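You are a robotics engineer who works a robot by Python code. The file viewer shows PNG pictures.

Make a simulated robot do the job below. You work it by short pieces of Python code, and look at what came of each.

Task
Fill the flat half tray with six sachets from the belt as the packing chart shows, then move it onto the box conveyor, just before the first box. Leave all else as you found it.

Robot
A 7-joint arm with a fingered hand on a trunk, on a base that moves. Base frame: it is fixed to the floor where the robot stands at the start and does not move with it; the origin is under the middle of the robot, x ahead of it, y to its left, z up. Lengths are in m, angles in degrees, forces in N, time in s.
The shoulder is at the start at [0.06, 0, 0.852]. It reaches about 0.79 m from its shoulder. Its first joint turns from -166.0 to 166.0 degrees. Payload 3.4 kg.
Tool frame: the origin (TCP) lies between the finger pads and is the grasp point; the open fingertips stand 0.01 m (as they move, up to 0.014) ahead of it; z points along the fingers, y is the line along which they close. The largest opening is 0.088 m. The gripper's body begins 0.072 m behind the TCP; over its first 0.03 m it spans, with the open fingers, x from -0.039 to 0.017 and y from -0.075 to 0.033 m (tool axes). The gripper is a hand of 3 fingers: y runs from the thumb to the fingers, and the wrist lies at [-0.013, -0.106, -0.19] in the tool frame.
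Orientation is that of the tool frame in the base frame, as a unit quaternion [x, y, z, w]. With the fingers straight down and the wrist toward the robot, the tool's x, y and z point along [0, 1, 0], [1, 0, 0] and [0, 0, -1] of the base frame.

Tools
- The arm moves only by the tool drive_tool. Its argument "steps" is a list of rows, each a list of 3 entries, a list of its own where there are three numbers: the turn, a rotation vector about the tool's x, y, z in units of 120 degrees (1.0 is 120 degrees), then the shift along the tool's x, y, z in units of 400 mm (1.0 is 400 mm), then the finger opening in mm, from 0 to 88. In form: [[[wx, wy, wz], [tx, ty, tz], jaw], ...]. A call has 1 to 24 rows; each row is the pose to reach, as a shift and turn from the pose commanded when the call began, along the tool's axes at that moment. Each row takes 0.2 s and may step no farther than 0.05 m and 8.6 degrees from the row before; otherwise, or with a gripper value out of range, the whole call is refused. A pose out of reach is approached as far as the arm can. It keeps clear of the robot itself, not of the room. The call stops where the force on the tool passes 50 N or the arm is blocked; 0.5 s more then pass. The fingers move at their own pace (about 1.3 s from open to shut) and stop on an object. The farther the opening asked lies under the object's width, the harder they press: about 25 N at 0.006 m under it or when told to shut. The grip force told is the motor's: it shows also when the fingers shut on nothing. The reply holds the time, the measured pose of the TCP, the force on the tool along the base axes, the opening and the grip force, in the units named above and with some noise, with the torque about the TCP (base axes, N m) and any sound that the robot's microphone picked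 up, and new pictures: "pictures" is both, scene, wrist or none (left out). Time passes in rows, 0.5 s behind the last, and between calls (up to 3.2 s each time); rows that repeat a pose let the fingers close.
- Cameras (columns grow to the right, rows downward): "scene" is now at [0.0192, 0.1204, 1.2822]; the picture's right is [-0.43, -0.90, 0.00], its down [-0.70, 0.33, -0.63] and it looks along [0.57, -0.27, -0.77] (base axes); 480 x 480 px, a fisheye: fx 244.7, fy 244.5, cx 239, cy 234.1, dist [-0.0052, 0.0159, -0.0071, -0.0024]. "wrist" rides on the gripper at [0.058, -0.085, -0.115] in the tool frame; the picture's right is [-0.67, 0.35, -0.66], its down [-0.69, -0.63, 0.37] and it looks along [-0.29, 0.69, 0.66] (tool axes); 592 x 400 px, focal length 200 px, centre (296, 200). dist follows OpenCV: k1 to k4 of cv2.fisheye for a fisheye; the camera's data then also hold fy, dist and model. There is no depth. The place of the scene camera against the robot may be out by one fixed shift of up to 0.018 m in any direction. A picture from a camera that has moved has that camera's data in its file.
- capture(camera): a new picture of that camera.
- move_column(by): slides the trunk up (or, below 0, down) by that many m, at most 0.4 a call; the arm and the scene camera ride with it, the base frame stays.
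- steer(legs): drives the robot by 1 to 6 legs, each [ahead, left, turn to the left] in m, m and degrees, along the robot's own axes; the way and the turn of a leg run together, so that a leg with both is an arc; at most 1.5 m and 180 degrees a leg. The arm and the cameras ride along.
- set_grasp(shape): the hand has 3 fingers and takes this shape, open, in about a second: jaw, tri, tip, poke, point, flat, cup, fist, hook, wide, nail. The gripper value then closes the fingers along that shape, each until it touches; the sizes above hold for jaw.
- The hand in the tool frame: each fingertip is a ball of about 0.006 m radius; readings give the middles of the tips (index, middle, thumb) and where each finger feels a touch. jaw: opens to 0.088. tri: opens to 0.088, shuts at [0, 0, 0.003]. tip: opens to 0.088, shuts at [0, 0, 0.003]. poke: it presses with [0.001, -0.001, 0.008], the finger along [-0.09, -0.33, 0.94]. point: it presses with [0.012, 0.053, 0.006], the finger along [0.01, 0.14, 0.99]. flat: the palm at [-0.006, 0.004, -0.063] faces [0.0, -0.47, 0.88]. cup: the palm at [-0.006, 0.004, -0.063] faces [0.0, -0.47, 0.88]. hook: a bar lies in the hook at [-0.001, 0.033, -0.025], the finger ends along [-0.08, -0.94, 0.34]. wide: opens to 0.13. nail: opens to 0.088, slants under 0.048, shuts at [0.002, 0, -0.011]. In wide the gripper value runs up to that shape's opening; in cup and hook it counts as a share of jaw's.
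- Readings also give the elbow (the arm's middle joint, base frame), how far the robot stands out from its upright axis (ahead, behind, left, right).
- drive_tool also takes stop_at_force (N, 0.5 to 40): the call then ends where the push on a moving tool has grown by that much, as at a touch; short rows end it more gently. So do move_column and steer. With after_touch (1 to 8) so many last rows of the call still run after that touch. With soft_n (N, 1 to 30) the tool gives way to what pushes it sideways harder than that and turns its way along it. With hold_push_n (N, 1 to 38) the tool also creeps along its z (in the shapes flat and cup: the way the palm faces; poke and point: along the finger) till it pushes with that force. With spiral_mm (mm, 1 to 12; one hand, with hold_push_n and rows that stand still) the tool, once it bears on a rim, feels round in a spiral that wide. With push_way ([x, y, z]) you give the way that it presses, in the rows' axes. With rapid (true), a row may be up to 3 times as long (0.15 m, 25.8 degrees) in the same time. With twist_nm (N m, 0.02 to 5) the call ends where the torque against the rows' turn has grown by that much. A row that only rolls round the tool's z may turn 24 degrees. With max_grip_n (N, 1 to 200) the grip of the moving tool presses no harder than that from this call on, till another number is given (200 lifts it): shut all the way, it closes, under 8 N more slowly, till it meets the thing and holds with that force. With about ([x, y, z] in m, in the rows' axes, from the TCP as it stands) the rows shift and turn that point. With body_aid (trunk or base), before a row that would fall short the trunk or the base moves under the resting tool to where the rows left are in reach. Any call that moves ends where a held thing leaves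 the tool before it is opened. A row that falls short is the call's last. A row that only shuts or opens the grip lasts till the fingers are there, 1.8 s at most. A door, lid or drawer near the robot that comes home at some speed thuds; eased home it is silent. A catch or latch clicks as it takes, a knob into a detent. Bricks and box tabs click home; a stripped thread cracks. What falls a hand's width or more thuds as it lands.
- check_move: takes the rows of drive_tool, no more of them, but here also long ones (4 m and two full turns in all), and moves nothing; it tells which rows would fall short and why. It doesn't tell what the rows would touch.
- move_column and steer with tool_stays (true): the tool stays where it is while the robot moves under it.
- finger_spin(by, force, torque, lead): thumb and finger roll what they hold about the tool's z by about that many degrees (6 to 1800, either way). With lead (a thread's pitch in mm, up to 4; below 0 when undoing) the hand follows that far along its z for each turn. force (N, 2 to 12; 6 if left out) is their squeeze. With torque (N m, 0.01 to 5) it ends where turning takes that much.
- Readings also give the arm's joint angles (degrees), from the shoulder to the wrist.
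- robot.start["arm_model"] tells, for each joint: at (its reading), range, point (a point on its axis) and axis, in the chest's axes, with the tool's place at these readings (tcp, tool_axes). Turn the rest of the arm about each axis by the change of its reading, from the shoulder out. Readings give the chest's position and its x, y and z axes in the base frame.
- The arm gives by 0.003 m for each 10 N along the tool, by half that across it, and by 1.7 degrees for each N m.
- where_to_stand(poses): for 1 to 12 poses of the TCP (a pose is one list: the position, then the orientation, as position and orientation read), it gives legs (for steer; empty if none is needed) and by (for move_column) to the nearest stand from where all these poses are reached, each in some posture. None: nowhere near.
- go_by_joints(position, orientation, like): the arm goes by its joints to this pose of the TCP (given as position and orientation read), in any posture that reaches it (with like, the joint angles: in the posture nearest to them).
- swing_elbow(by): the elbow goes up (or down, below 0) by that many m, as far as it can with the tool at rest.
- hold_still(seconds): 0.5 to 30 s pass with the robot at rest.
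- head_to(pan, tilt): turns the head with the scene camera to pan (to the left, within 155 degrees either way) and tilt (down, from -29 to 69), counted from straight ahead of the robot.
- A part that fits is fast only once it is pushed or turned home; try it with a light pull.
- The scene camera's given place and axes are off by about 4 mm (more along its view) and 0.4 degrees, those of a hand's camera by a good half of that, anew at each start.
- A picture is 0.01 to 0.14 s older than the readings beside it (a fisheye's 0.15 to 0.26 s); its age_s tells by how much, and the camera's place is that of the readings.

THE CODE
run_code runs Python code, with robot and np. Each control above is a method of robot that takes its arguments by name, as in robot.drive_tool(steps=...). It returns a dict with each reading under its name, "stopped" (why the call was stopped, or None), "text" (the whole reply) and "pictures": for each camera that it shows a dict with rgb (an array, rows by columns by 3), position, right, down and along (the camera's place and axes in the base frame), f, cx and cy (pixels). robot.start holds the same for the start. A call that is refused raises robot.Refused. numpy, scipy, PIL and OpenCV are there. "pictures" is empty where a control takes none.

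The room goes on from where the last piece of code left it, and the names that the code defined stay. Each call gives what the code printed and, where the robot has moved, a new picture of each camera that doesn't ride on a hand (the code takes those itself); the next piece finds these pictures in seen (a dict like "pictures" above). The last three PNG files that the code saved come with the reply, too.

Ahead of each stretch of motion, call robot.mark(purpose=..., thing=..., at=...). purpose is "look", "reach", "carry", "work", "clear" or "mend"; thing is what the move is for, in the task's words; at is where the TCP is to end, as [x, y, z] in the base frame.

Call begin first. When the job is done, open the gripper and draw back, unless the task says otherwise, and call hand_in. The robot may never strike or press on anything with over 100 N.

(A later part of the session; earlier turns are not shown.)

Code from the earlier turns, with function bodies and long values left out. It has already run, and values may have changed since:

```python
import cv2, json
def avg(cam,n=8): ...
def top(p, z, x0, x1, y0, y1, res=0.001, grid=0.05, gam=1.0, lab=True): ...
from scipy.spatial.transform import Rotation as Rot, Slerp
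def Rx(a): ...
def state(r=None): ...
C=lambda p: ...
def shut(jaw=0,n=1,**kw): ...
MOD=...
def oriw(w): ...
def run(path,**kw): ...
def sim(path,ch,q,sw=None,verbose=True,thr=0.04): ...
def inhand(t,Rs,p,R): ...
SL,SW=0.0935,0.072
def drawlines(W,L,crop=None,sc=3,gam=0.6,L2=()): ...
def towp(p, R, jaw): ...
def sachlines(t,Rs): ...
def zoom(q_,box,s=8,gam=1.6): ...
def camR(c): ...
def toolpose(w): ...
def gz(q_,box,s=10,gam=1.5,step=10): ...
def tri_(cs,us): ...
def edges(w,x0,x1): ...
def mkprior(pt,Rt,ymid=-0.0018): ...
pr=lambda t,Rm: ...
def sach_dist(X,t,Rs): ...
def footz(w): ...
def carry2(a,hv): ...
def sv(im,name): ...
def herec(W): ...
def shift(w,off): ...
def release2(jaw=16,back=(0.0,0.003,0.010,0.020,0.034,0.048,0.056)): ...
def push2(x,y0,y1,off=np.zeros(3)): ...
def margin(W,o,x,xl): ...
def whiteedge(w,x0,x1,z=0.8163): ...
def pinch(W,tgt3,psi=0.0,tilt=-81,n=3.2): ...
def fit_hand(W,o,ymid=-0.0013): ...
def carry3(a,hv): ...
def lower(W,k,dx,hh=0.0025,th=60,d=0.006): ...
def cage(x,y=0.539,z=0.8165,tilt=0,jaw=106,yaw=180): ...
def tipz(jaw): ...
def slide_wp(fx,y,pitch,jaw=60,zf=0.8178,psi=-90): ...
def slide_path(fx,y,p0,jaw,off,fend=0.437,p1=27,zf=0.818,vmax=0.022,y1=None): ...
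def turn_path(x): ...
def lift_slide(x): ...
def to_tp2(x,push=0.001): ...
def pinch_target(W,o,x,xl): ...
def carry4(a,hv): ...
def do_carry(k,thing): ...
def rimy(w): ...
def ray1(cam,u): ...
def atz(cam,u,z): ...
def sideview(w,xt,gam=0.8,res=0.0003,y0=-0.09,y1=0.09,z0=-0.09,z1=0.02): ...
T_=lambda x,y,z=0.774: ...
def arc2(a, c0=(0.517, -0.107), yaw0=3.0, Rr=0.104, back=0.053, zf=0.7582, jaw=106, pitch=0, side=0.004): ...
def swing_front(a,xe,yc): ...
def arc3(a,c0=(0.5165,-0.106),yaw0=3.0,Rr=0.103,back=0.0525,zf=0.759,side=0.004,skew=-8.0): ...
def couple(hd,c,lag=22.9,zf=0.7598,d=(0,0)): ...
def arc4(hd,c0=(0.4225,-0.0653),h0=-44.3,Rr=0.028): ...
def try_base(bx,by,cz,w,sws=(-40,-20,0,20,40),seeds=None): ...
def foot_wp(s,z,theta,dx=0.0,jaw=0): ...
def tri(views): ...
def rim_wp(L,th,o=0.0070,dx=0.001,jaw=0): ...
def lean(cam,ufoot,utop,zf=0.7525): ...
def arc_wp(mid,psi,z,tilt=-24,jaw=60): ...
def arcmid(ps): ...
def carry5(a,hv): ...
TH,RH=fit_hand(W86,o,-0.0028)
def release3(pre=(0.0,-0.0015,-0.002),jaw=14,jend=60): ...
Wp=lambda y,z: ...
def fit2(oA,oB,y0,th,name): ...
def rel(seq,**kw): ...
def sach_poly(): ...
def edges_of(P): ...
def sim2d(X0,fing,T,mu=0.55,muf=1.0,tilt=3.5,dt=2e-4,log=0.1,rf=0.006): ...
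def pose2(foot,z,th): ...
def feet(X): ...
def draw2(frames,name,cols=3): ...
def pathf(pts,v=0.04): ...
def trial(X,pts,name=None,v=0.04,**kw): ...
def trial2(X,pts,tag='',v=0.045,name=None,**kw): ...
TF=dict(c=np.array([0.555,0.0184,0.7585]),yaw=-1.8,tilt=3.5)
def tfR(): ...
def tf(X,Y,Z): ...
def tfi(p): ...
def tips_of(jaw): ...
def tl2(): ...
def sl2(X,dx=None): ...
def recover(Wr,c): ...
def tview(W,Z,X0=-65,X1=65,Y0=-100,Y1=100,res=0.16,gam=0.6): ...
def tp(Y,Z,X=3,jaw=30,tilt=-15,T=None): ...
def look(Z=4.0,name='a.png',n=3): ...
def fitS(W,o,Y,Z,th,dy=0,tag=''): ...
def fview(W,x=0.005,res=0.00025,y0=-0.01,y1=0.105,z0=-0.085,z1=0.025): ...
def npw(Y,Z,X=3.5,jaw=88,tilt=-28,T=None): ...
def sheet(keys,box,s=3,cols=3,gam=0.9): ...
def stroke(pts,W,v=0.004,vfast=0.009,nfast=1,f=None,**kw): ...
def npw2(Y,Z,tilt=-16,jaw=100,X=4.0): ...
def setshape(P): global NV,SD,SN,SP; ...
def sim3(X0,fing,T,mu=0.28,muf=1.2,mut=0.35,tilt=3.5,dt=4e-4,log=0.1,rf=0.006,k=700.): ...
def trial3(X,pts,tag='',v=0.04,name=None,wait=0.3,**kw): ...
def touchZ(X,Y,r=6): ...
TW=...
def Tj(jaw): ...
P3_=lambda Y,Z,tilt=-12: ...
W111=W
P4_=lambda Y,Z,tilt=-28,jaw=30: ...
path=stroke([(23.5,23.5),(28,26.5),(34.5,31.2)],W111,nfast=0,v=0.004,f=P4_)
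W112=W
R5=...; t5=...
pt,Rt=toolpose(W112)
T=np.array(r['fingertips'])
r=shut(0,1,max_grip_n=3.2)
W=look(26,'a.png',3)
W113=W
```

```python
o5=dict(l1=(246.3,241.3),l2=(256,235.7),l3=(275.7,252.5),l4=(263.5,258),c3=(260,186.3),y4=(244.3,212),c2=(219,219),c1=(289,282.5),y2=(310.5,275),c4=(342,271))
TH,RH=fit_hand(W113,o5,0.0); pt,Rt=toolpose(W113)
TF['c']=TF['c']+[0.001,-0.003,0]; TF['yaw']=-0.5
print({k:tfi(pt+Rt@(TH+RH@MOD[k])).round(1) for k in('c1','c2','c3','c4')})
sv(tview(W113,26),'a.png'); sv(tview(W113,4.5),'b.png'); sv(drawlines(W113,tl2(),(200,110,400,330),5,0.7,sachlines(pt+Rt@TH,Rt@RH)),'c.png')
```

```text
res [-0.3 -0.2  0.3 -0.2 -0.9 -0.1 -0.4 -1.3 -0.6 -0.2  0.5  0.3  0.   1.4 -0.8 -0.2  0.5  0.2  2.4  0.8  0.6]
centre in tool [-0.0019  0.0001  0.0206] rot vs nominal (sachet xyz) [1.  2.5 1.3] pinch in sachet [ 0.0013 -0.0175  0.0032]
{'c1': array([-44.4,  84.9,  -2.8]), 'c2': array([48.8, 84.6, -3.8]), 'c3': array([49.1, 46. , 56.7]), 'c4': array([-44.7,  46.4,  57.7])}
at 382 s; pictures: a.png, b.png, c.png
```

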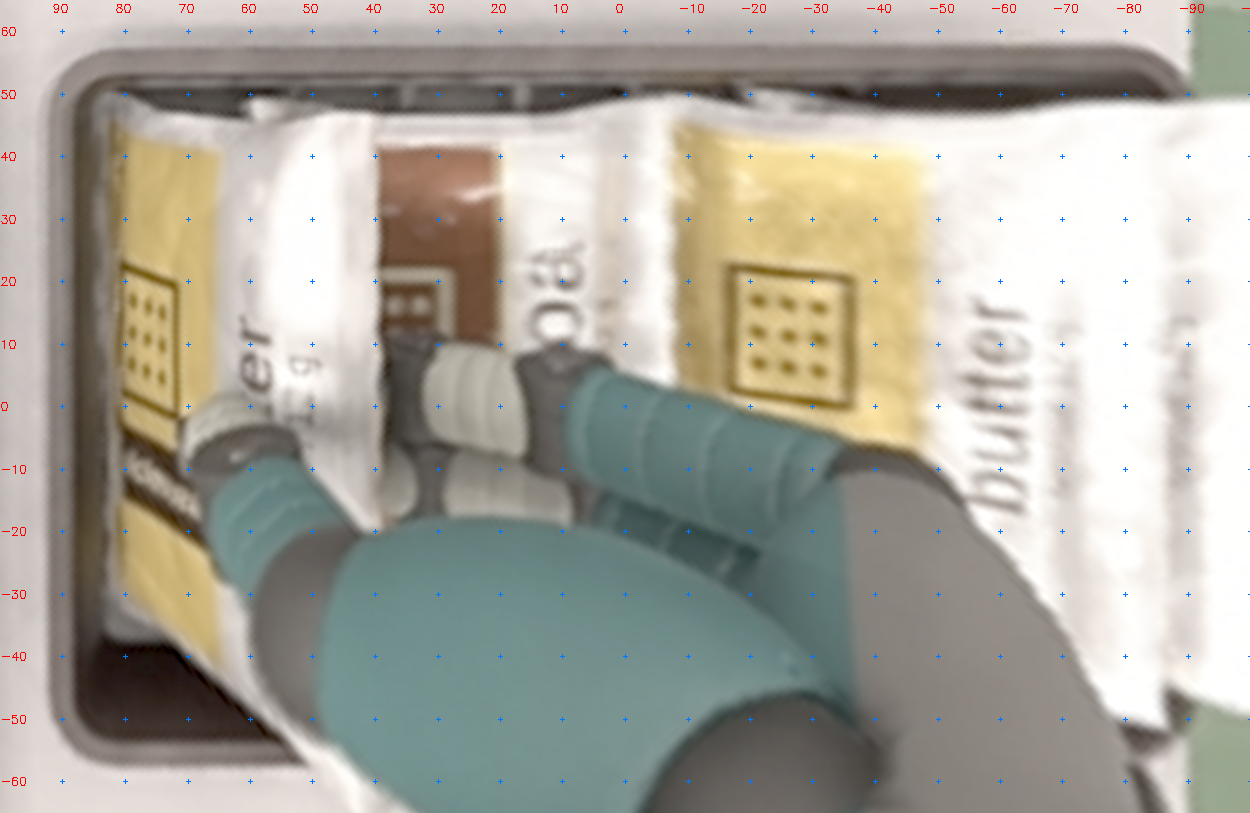

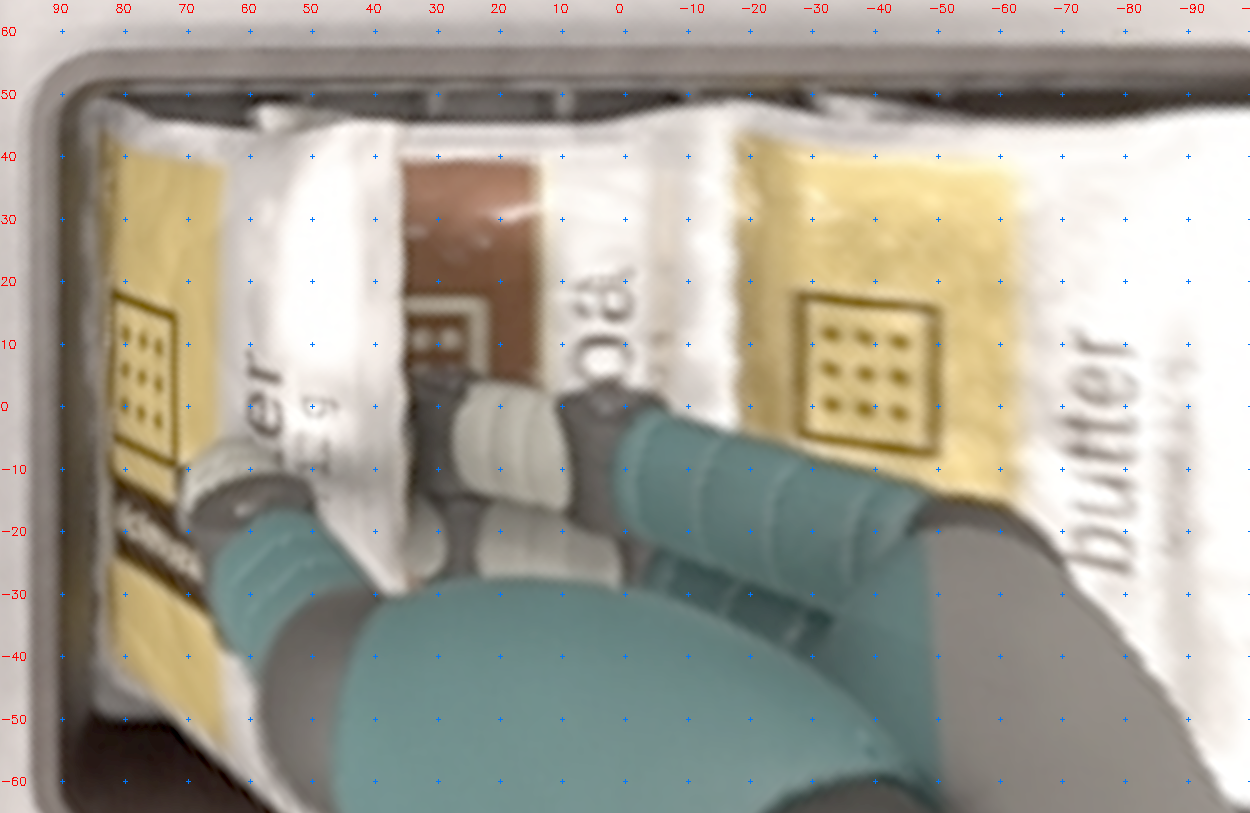

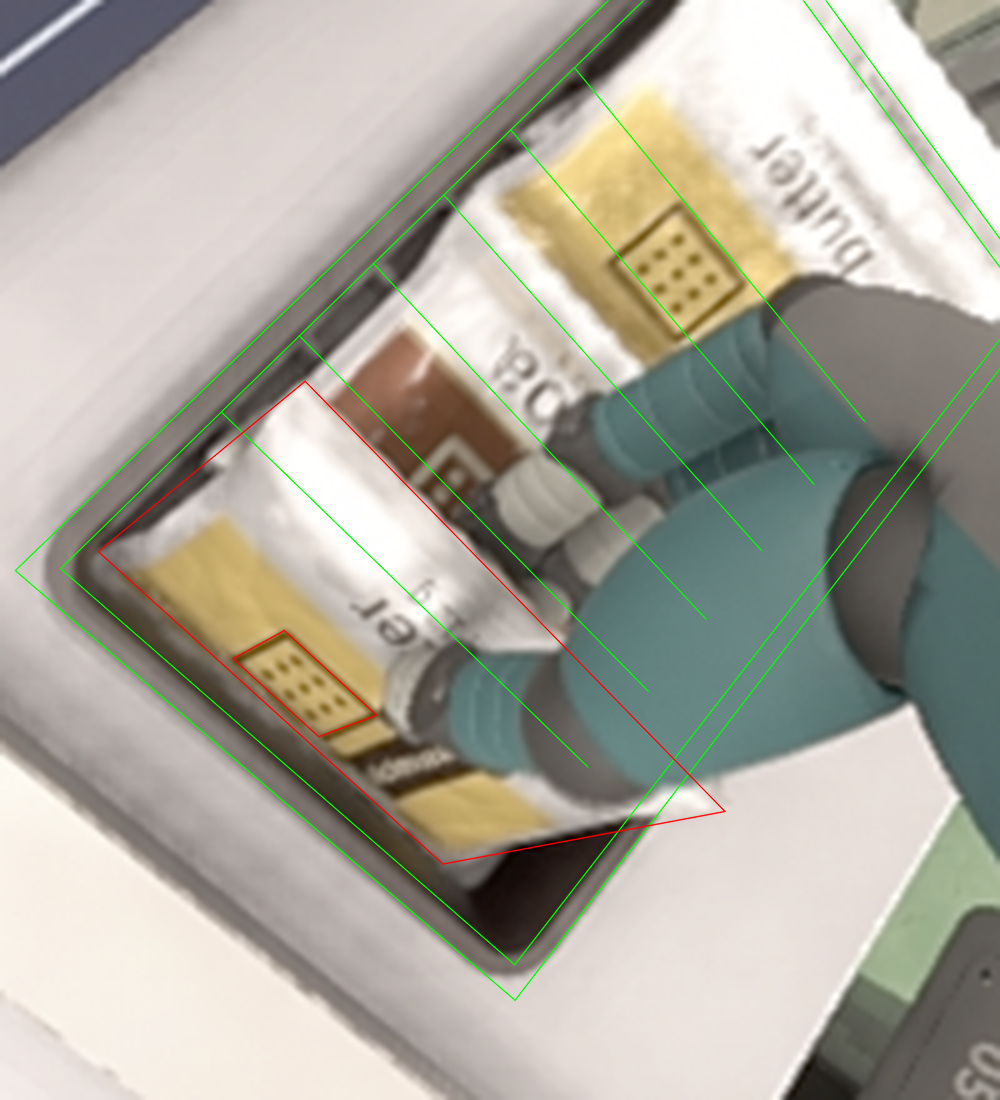

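```python
pt,Rt=toolpose(W113); ray=C(W113)['position']-(pt+Rt@TH); ray/=np.linalg.norm(ray); TH=TH+Rt.T@ray*0.0036
print({k:tfi(pt+Rt@(TH+RH@MOD[k])).round(1) for k in('c1','c2','c3','c4')})
def bw(Y,Z,th,X=1.5,jaw=0):
    Rs=tfR()@Rx(-th); c=tf(X,Y,Z)-Rs[:,1]*SW/2; Rh=Rs@RH.T
    return np.array(towp(c-Rh@TH,Rh,jaw),float)
def blade(W):
    pt,Rt=toolpose(W); print('blade',{k:tfi(pt+Rt@(TH+RH@MOD[k])).round(1).tolist() for k in('c1','c2')})
def smooth(wps,W,v=0.005,wmax=4,jaw=0):
    h,off=herec(W); p,R,ch,q=state(); h=np.array(towp(p,R,jaw),float); ws=[h]+[shift(w,off) for w in wps]; out=[]
    for a,b in zip(ws[:-1],ws[1:]):
        Ra,Rb=oriw(a),oriw(b); rv=Rot.from_matrix(Ra.T@Rb).as_rotvec(); n=max(1,int(np.ceil(max(np.linalg.norm(a[:3]-b[:3])/v,np.degrees(np.linalg.norm(rv))/wmax))))
        for k in range(1,n+1): out.append(towp(a[:3]+(b[:3]-a[:3])*k/n,Ra@Rot.from_rotvec(rv*k/n).as_matrix(),a[5]+(b[5]-a[5])*k/n))
    return np.array(out,float)
path=smooth([bw(81,4.5,63),bw(73,6.5,73),bw(65,6.5,78),bw(42,6.3,78)],W113,v=0.0045); print(len(path),path[-1].round(3)); sim(path,*state()[2:])
robot.mark(purpose='mend',thing='cocoa sachet back into its slot',at=[float(x) for x in path[-1][:3]])
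r=run(path); W=look(4.5,'a.png',2); W114=W; blade(W); pt,Rt=toolpose(W); sv(drawlines(W,tl2(),(200,90,400,330),5,0.7,sachlines(pt+Rt@TH,Rt@RH)),'b.png')
```

```text
{'c1': array([-43.2,  85. ,   0.6]), 'c2': array([49.9, 84.7, -0.4]), 'c3': array([50.3, 46.1, 60.1]), 'c4': array([-43.6,  46.5,  61.1])}
13 [  0.555   0.032   0.813 -78.035  -7.703   0.    -10.035]
 rows 13 bad 0 qend [ 37.  11.  45. 119. -43.  63. 120.] qmin [ 34.  10.  45. 118. -43.  53. 102.] qmax [ 47.  12.  47. 119. -22.  65. 124.] maxstep [2. 1. 0. 1. 4. 2. 4.] elbow [0.27 0.05 1.17]
  near: {'table': (0.036, 'tip'), 'tray': (-0.004, 'tip'), 'stack': (0.02, 'pip')}
t 385.3 pos [0.5547, 0.0337, 0.8146] q [0.997, 0.016, 0.014, -0.068] F [0.6, -0.5, 0.0] w 0.0053 gf 3.3 stopped None
   joints [35.9, 10.8, 43.9, 118.7, -42.2, 62.6, 119.4] elbow [0.2687, 0.0574, 1.1716] chest [0.136, 0.0809, 0.9216] base [0.1362, 0.0791, -0.3]
   >> touch: [[0.0053, 0.003, 0.0034], [-0.0096, 0.0037, 0.003], [0.0006, -0.0055, 0.0027]]
   >> joints allow a turn about the tool's z of: [130.0, -50.0]
tips in tray [[6.4, 21.6, 53.9], [-8.5, 19.1, 53.6], [-0.3, 39.8, 57.9]]
blade {'c1': [-45.8, 41.7, 6.6], 'c2': [47.4, 41.7, 5.7]}
at 386 s; pictures: scene, a.png, b.png
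```

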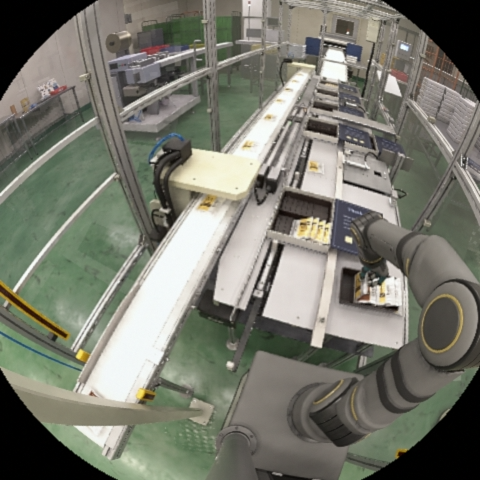

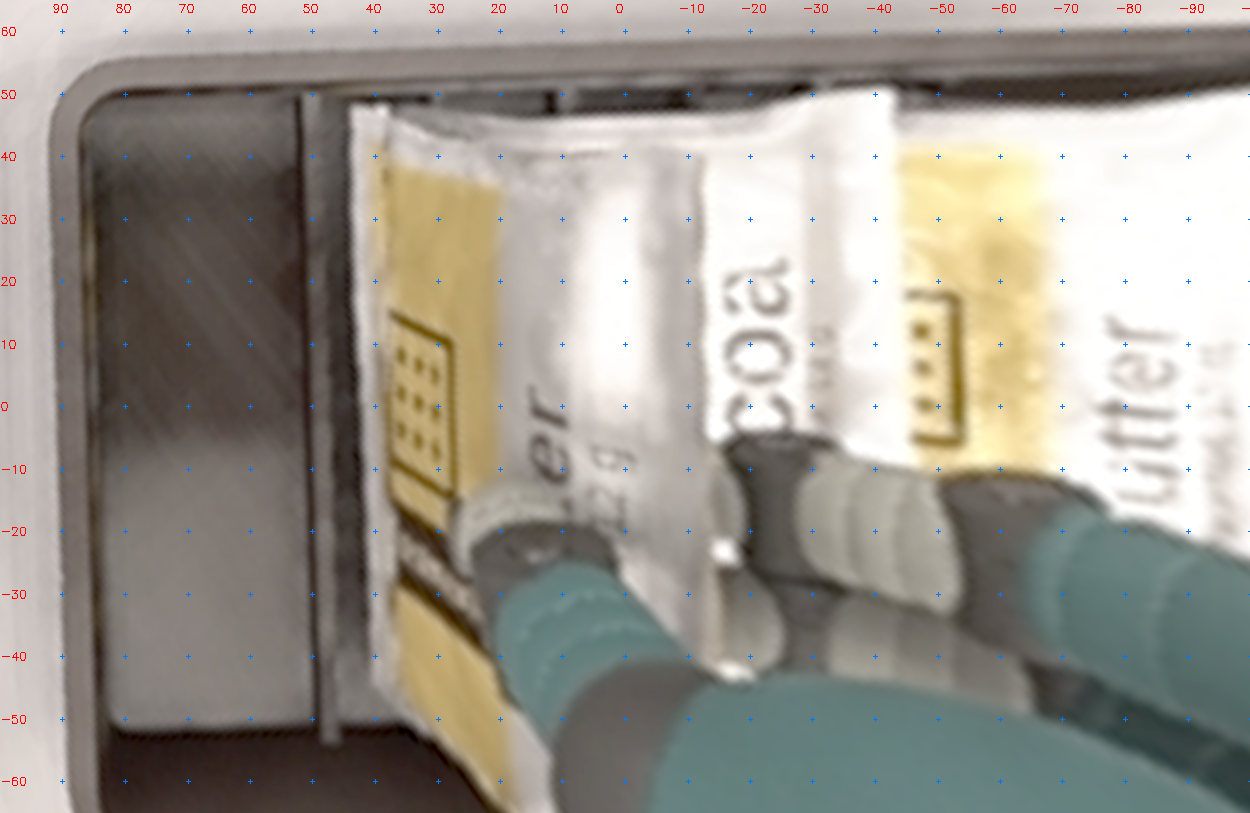

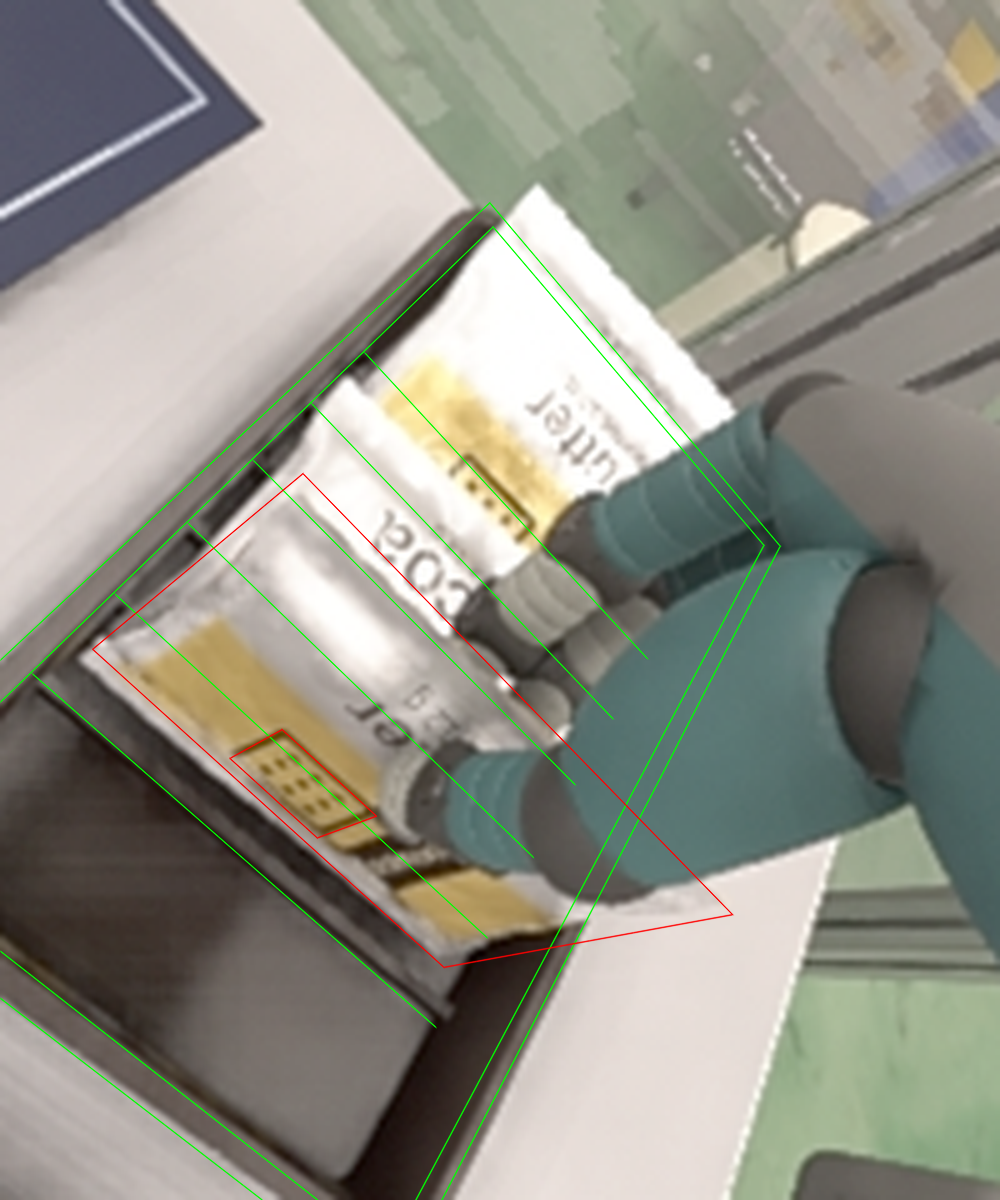

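```python
TF['c']=TF['c']+[0.0008,-0.0022,0]; TF['yaw']=0.8
path=smooth([bw(21,6.4,78,1.0)],W114,v=0.0045); print(len(path))
robot.mark(purpose='mend',thing='cocoa sachet back into its slot',at=[float(x) for x in path[-1][:3]])
r=run(path); W=look(4.5,'a.png',2); W115=W; blade(W); pt,Rt=toolpose(W); sv(drawlines(W,tl2(),(200,90,400,330),5,0.9,sachlines(pt+Rt@TH,Rt@RH)),'b.png')
```

```text
5
t 387.1 pos [0.556, 0.0096, 0.8141] q [0.997, 0.029, 0.014, -0.065] F [0.4, -0.1, 0.1] w 0.0053 gf 2.8 stopped None
   joints [38.1, 9.8, 42.2, 119.4, -43.0, 59.9, 115.2] elbow [0.2661, 0.0547, 1.1726] chest [0.136, 0.0809, 0.9216] base [0.1362, 0.0791, -0.3]
   >> touch: [[0.0049, 0.0038, 0.0026], [-0.0103, 0.0038, 0.003], [0.0001, -0.0063, 0.0034]]
   >> joints allow a turn about the tool's z of: [130.0, -50.0]
tips in tray [[7.2, 3.0, 52.2], [-7.6, 2.4, 52.7], [0.5, 21.2, 56.0]]
blade {'c1': [-44.9, 22.5, 4.6], 'c2': [48.2, 22.9, 4.0]}
at 387 s; pictures: scene, a.png, b.png
```

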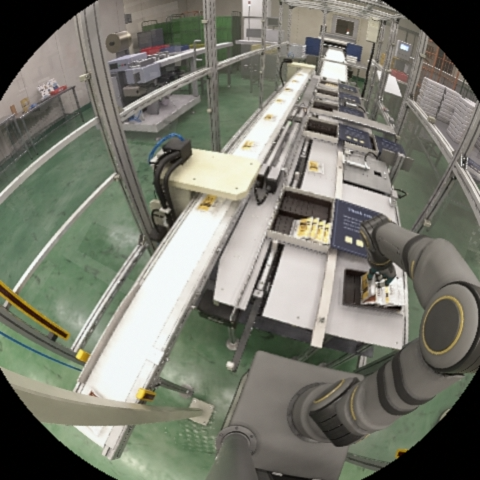

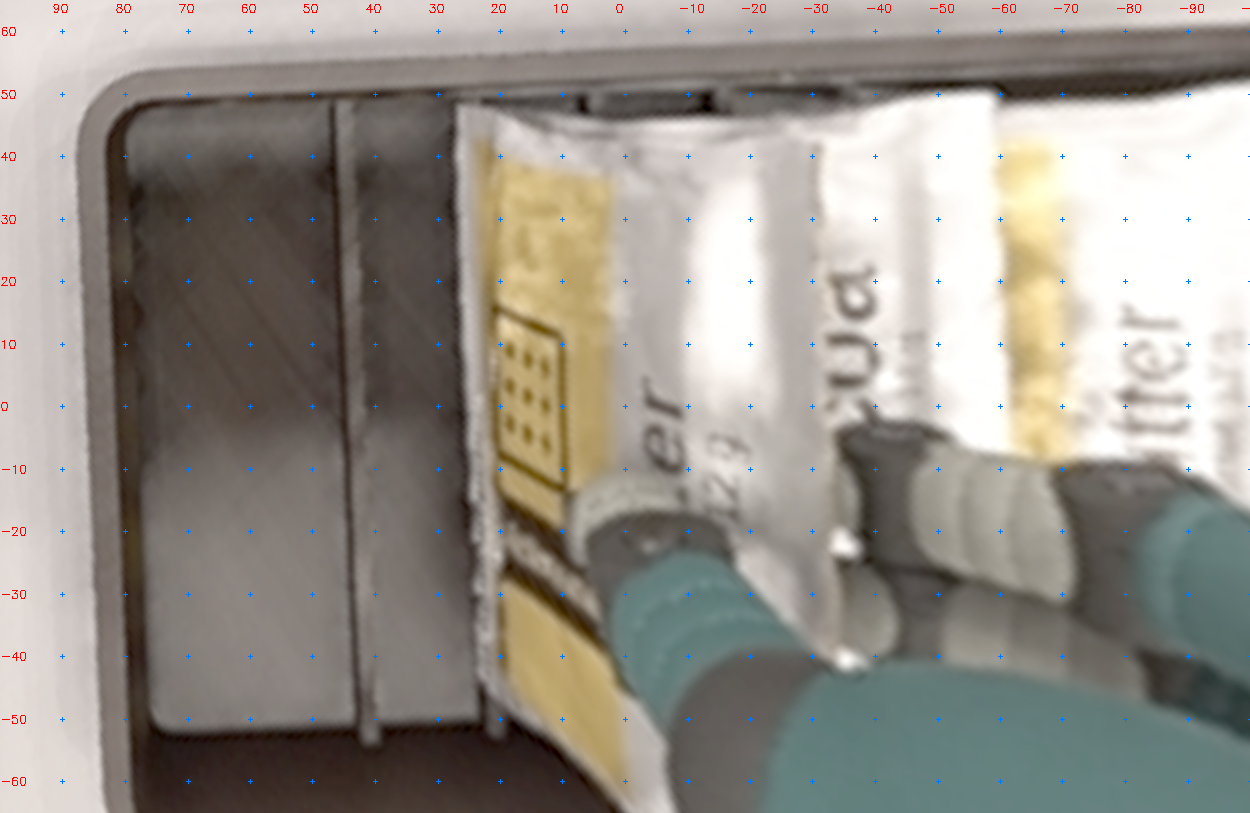

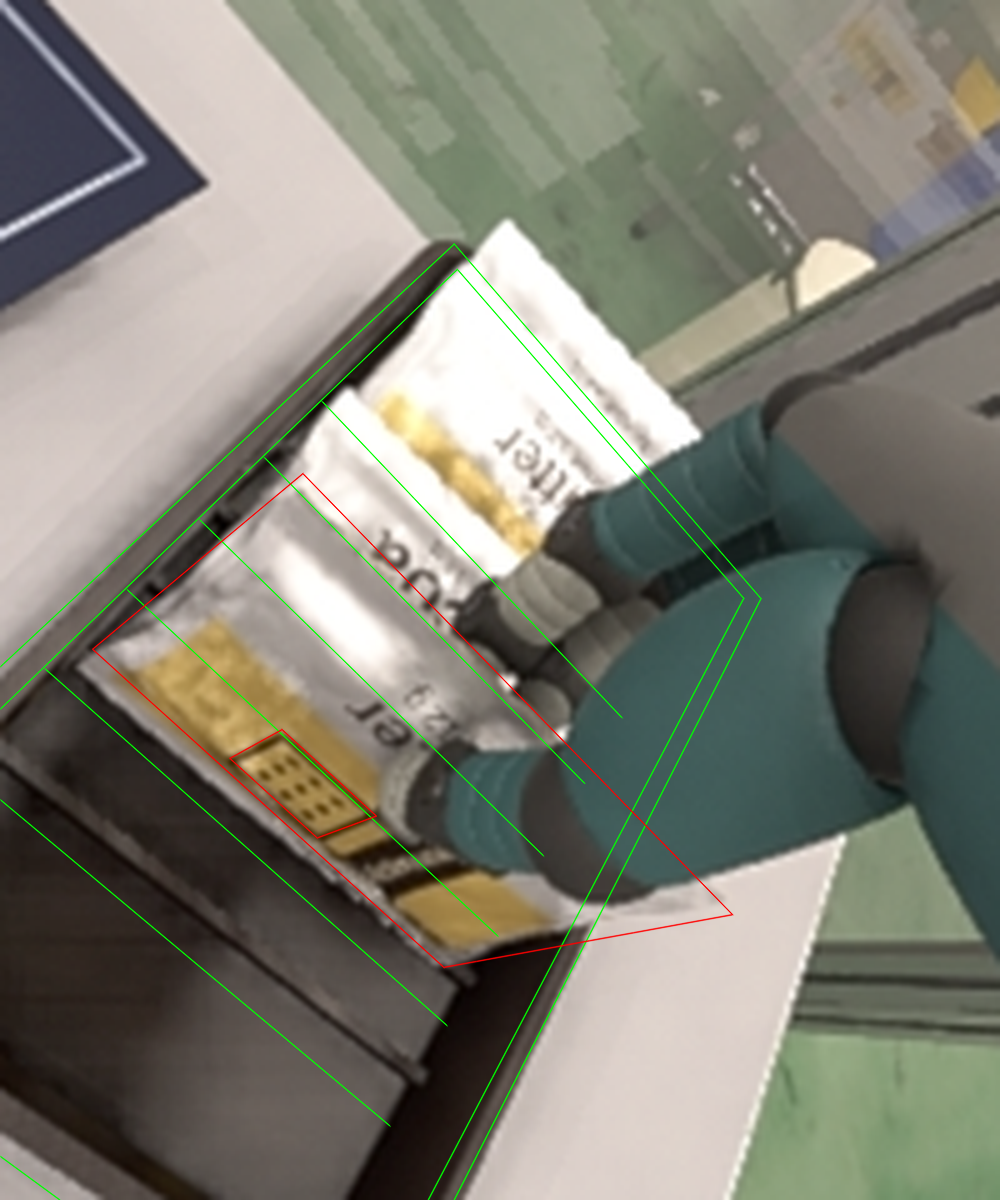

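```python
TF['c']=TF['c']+[0.0,-0.0078,0.0013]; TF['yaw']=3.0; TF['tilt']=4.4
W=avg('wrist',4); blade(W)
path=smooth([bw(31.5,7.2,78,0.5),bw(15,7.2,78,0.5)],W,v=0.004); print(len(path))
robot.mark(purpose='mend',thing='cocoa sachet back into its slot',at=[float(x) for x in path[-1][:3]])
r=run(path); W=look(4.5,'a.png',4); W116=W; blade(W); pt,Rt=toolpose(W); sv(drawlines(W,tl2(),(200,90,400,330),5,0.9,sachlines(pt+Rt@TH,Rt@RH)),'b.png')
```

```text
blade {'c1': [-43.3, 31.0, 6.9], 'c2': [49.8, 27.8, 6.3]}
6
t 392.9 pos [0.5546, -0.004, 0.8173] q [0.997, 0.048, 0.009, -0.059] F [-0.8, 1.0, -0.2] w 0.0062 gf 3.4 stopped None
   joints [39.4, 8.7, 41.1, 120.1, -43.5, 58.0, 111.5] elbow [0.2583, 0.0591, 1.1764] chest [0.136, 0.0809, 0.9216] base [0.1362, 0.0791, -0.3]
   >> touch: [[0.0056, 0.0041, 0.0039], [-0.0098, 0.004, 0.0033], [0.0003, -0.0058, 0.0035]]
   >> joints allow a turn about the tool's z of: [130.0, -40.0]
tips in tray [[6.0, -4.3, 54.4], [-9.4, -5.4, 54.0], [-0.7, 13.9, 58.3]]
blade {'c1': [-46.4, 15.5, 7.1], 'c2': [46.8, 15.7, 6.0]}
at 393 s; pictures: scene, a.png, b.png
```

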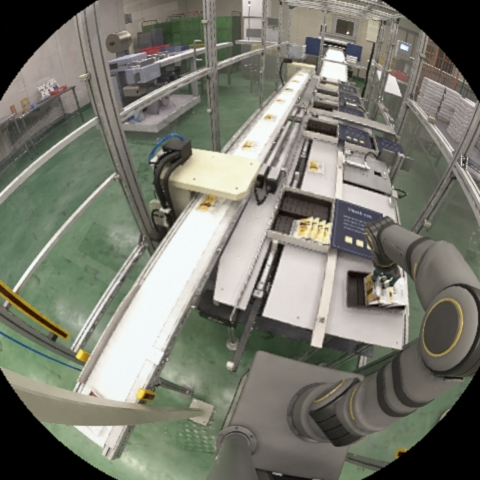

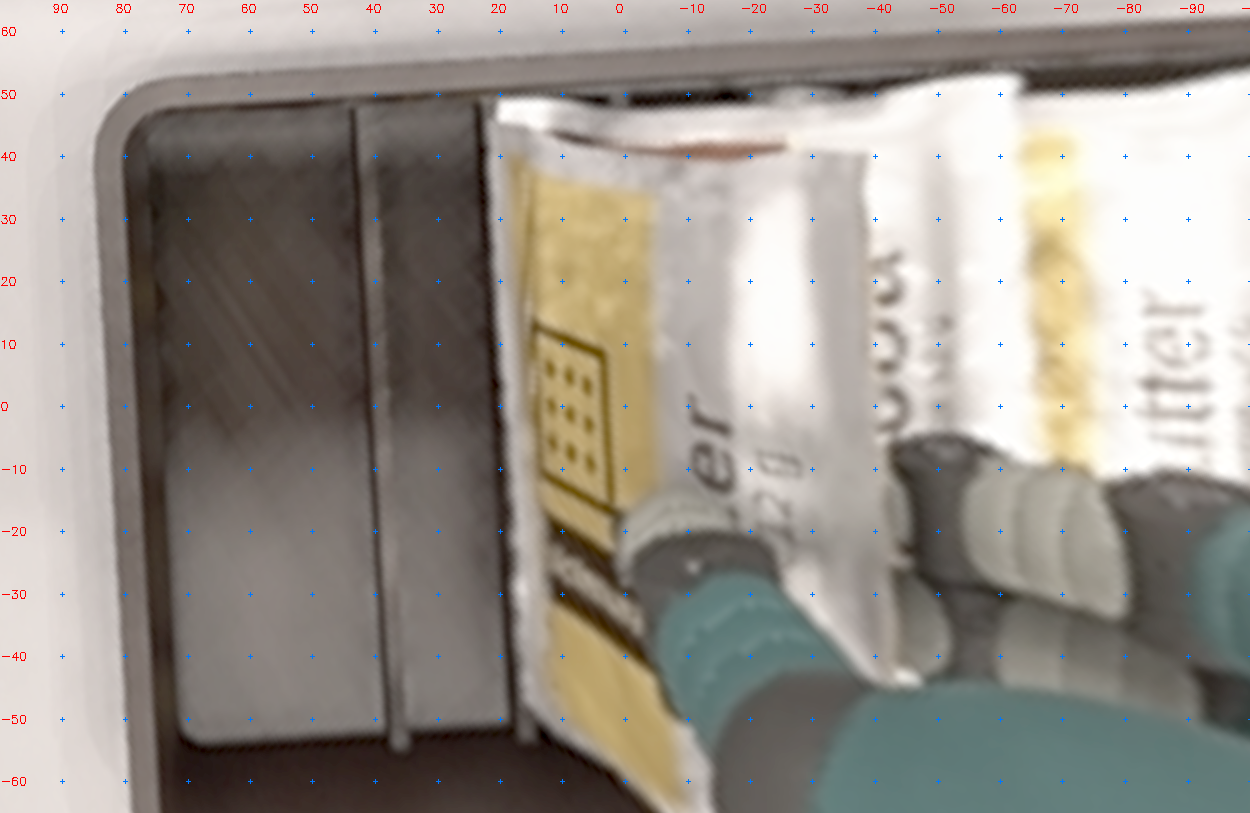

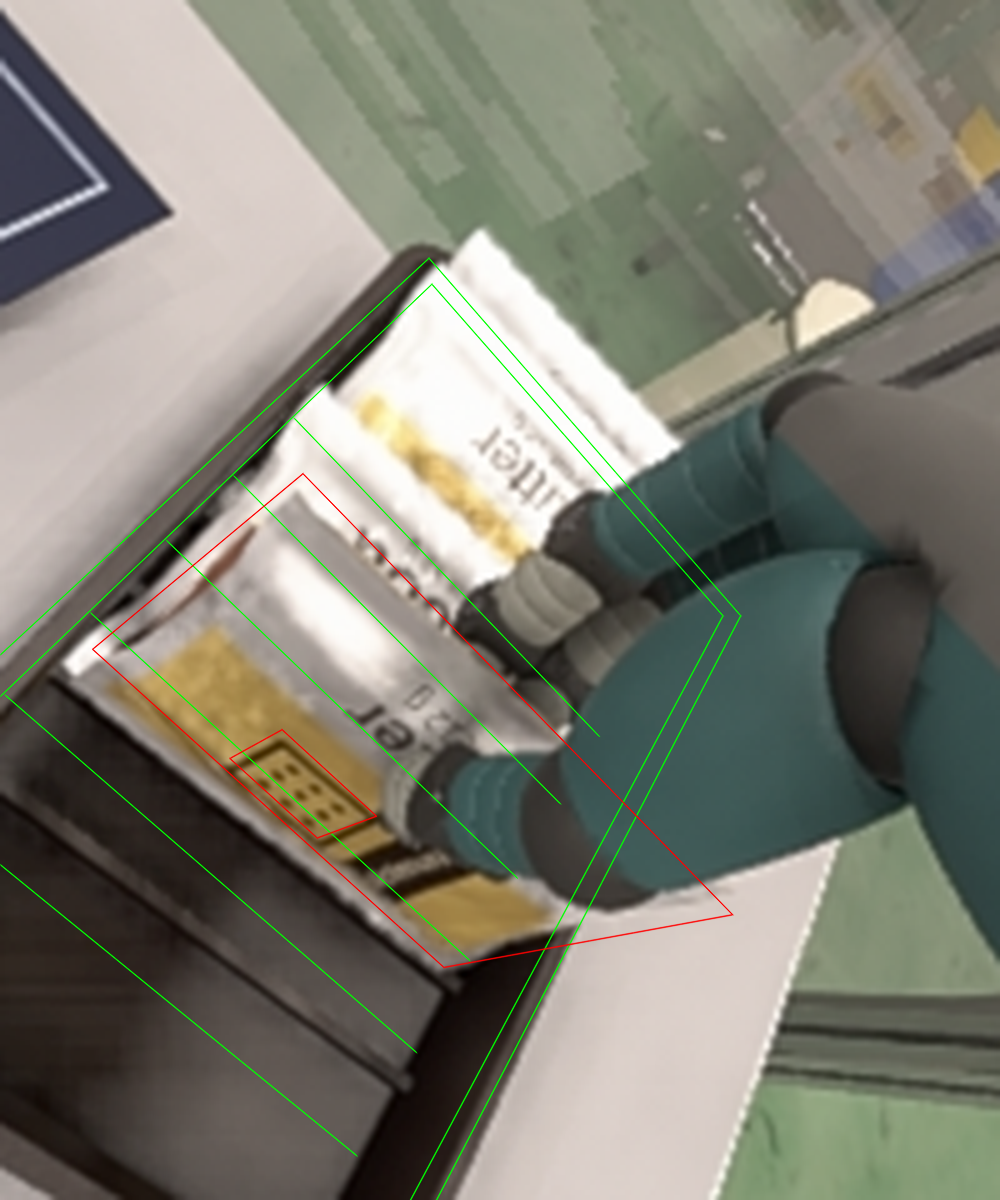

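```python
TF['c']=TF['c']+[0.0006,-0.0118,0.0005]; TF['yaw']=6.1; TF['tilt']=4.9; print(TF)
sv(tview(W116,26),'c.png')
W=avg('wrist',3); blade(W)
w_a=bw(36,11,78,0); w_b=bw(78,9.5,78,0)
TF0=dict(TF); TF.update(c=np.array([0.553,0.0195,0.7583]),yaw=0.0,tilt=3.5); w_c=bw(83.5,9,78,0)
path=smooth([w_a,w_b],W,v=0.012); p2=smooth([w_b,w_c],W,v=0.0045); n0=len(smooth([w_b],W,v=0.0045)); path=np.vstack([path,p2[n0:]]); print(len(path),path[-1].round(3)); sim(path,*state()[2:])
robot.mark(purpose='mend',thing='tray back to the guide rail',at=[float(x) for x in path[-1][:3]])
r=run(path); W=look(26,'a.png',3); W117=W; blade(W); sv(cv2.resize(W['rgb'],None,fx=2,fy=2,interpolation=cv2.INTER_CUBIC),'b.png')
```

```text
{'c': array([ 0.5554, -0.0219,  0.7601]), 'yaw': 6.1, 'tilt': 4.9}
blade {'c1': [-44.8, 29.7, 7.9], 'c2': [48.3, 24.9, 6.4]}
16 [  0.553   0.093   0.814 -78.035  -7.703   0.     -9.535]
 rows 16 bad 0 qend [ 28.  13.  47. 117. -42.  68. 128.] qmin [ 28.   6.  41. 117. -44.  57. 110.] qmax [ 39.  13.  47. 123. -42.  68. 128.] maxstep [1. 2. 1. 2. 0. 1. 2.] elbow [0.28 0.06 1.17]
  near: {'rail': (0.032, 'thumb'), 'tray': (0.013, 'tip'), 'stack': (0.017, 'tip')}
t 400.8 pos [0.5534, 0.0938, 0.8133] q [0.998, 0.021, 0.014, -0.063] F [0.4, 0.5, 0.0] w 0.0061 gf 3.1 stopped None
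   joints [30.6, 14.6, 50.3, 116.8, -43.4, 69.2, 129.2] elbow [0.2854, 0.0563, 1.1701] chest [0.136, 0.081, 0.9219] base [0.1362, 0.0791, -0.3]
   >> touch: [[0.005, 0.0026, 0.0027], [-0.0098, 0.0039, 0.003], [-0.0006, -0.0061, 0.0032]]
   >> joints allow a turn about the tool's z of: [120.0, -60.0]
tips in tray [[4.7, 64.3, 55.0], [-10.6, 63.1, 54.5], [-2.0, 82.5, 58.7]]
blade {'c1': [-47.4, 83.7, 7.3], 'c2': [45.7, 83.9, 6.6]}
at 401 s; pictures: scene, c.png, a.png, b.png
```

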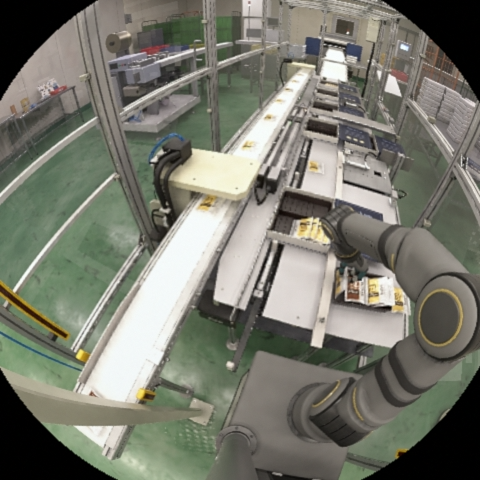

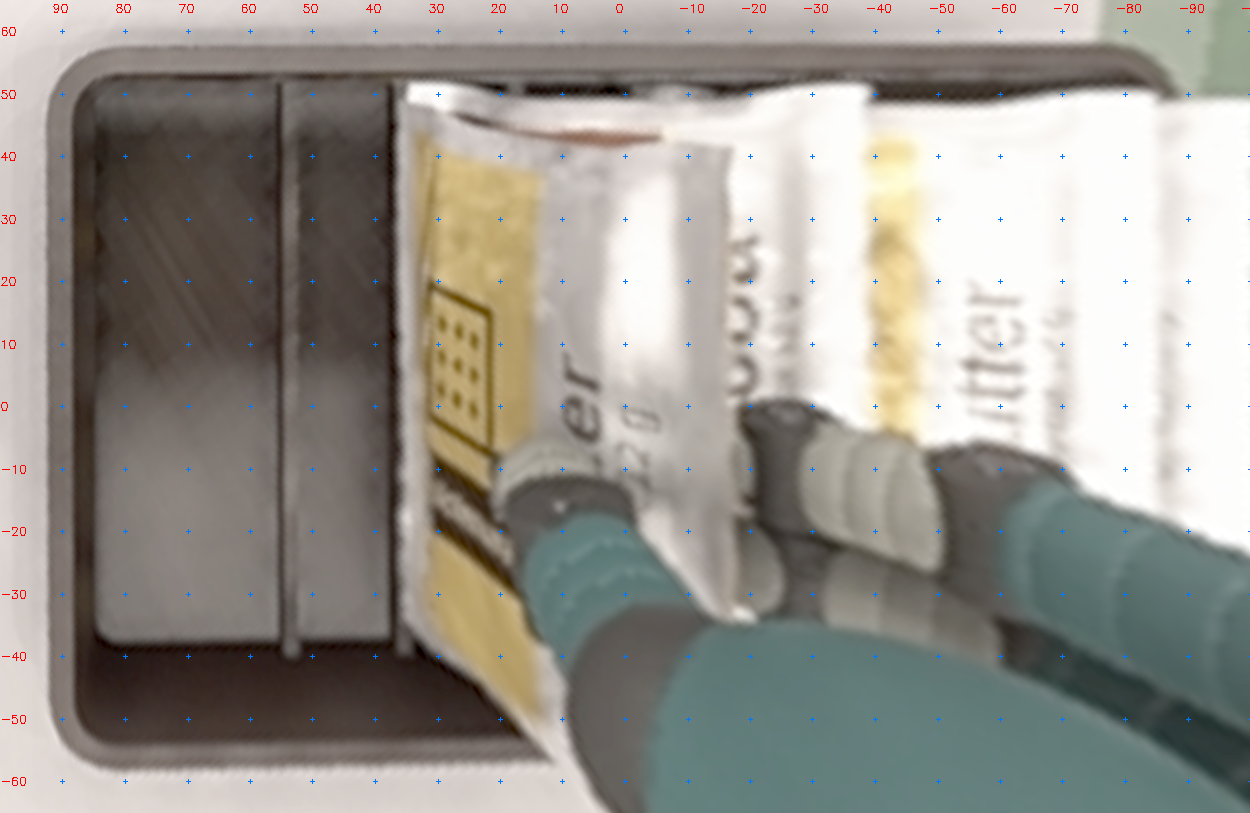

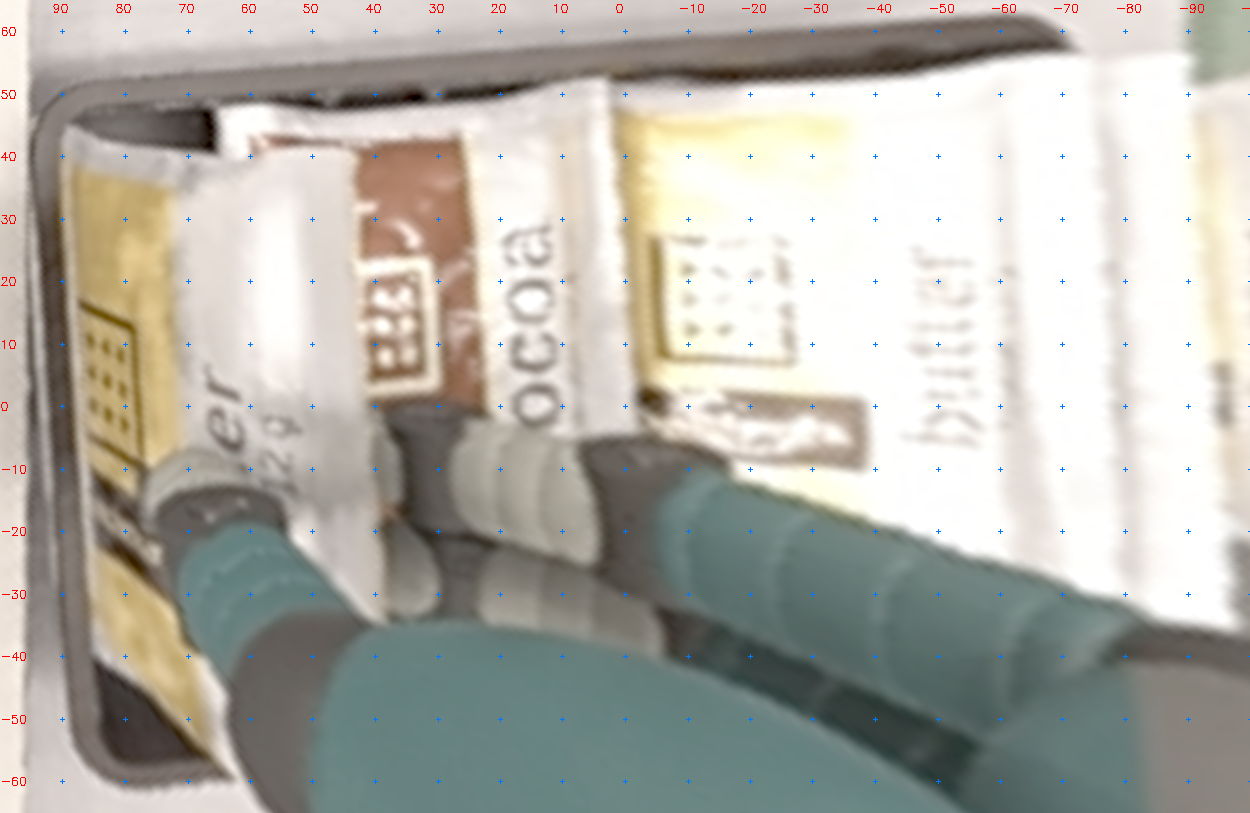

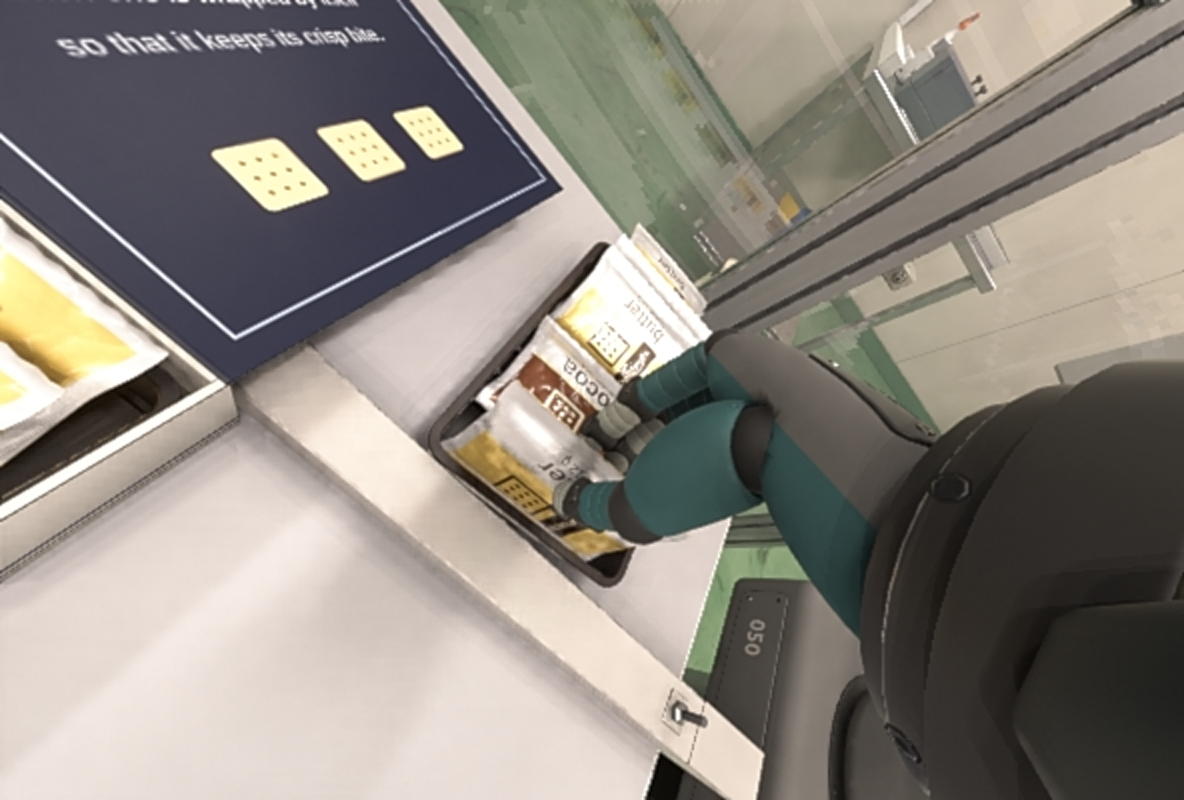

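```python
TF.update(c=np.array([0.5515,0.0195,0.752]),yaw=4.2,tilt=0.0)
sv(tview(W117,26),'a.png'); sv(top(C(W117),0.758,0.46,0.66,-0.18,0.02,0.0002,0.02,gam=1.3),'b.png'); sv(gz(W117,(270,100,380,200),10,1.6),'c.png')
```

```text
at 401 s; pictures: a.png, b.png, c.png
```

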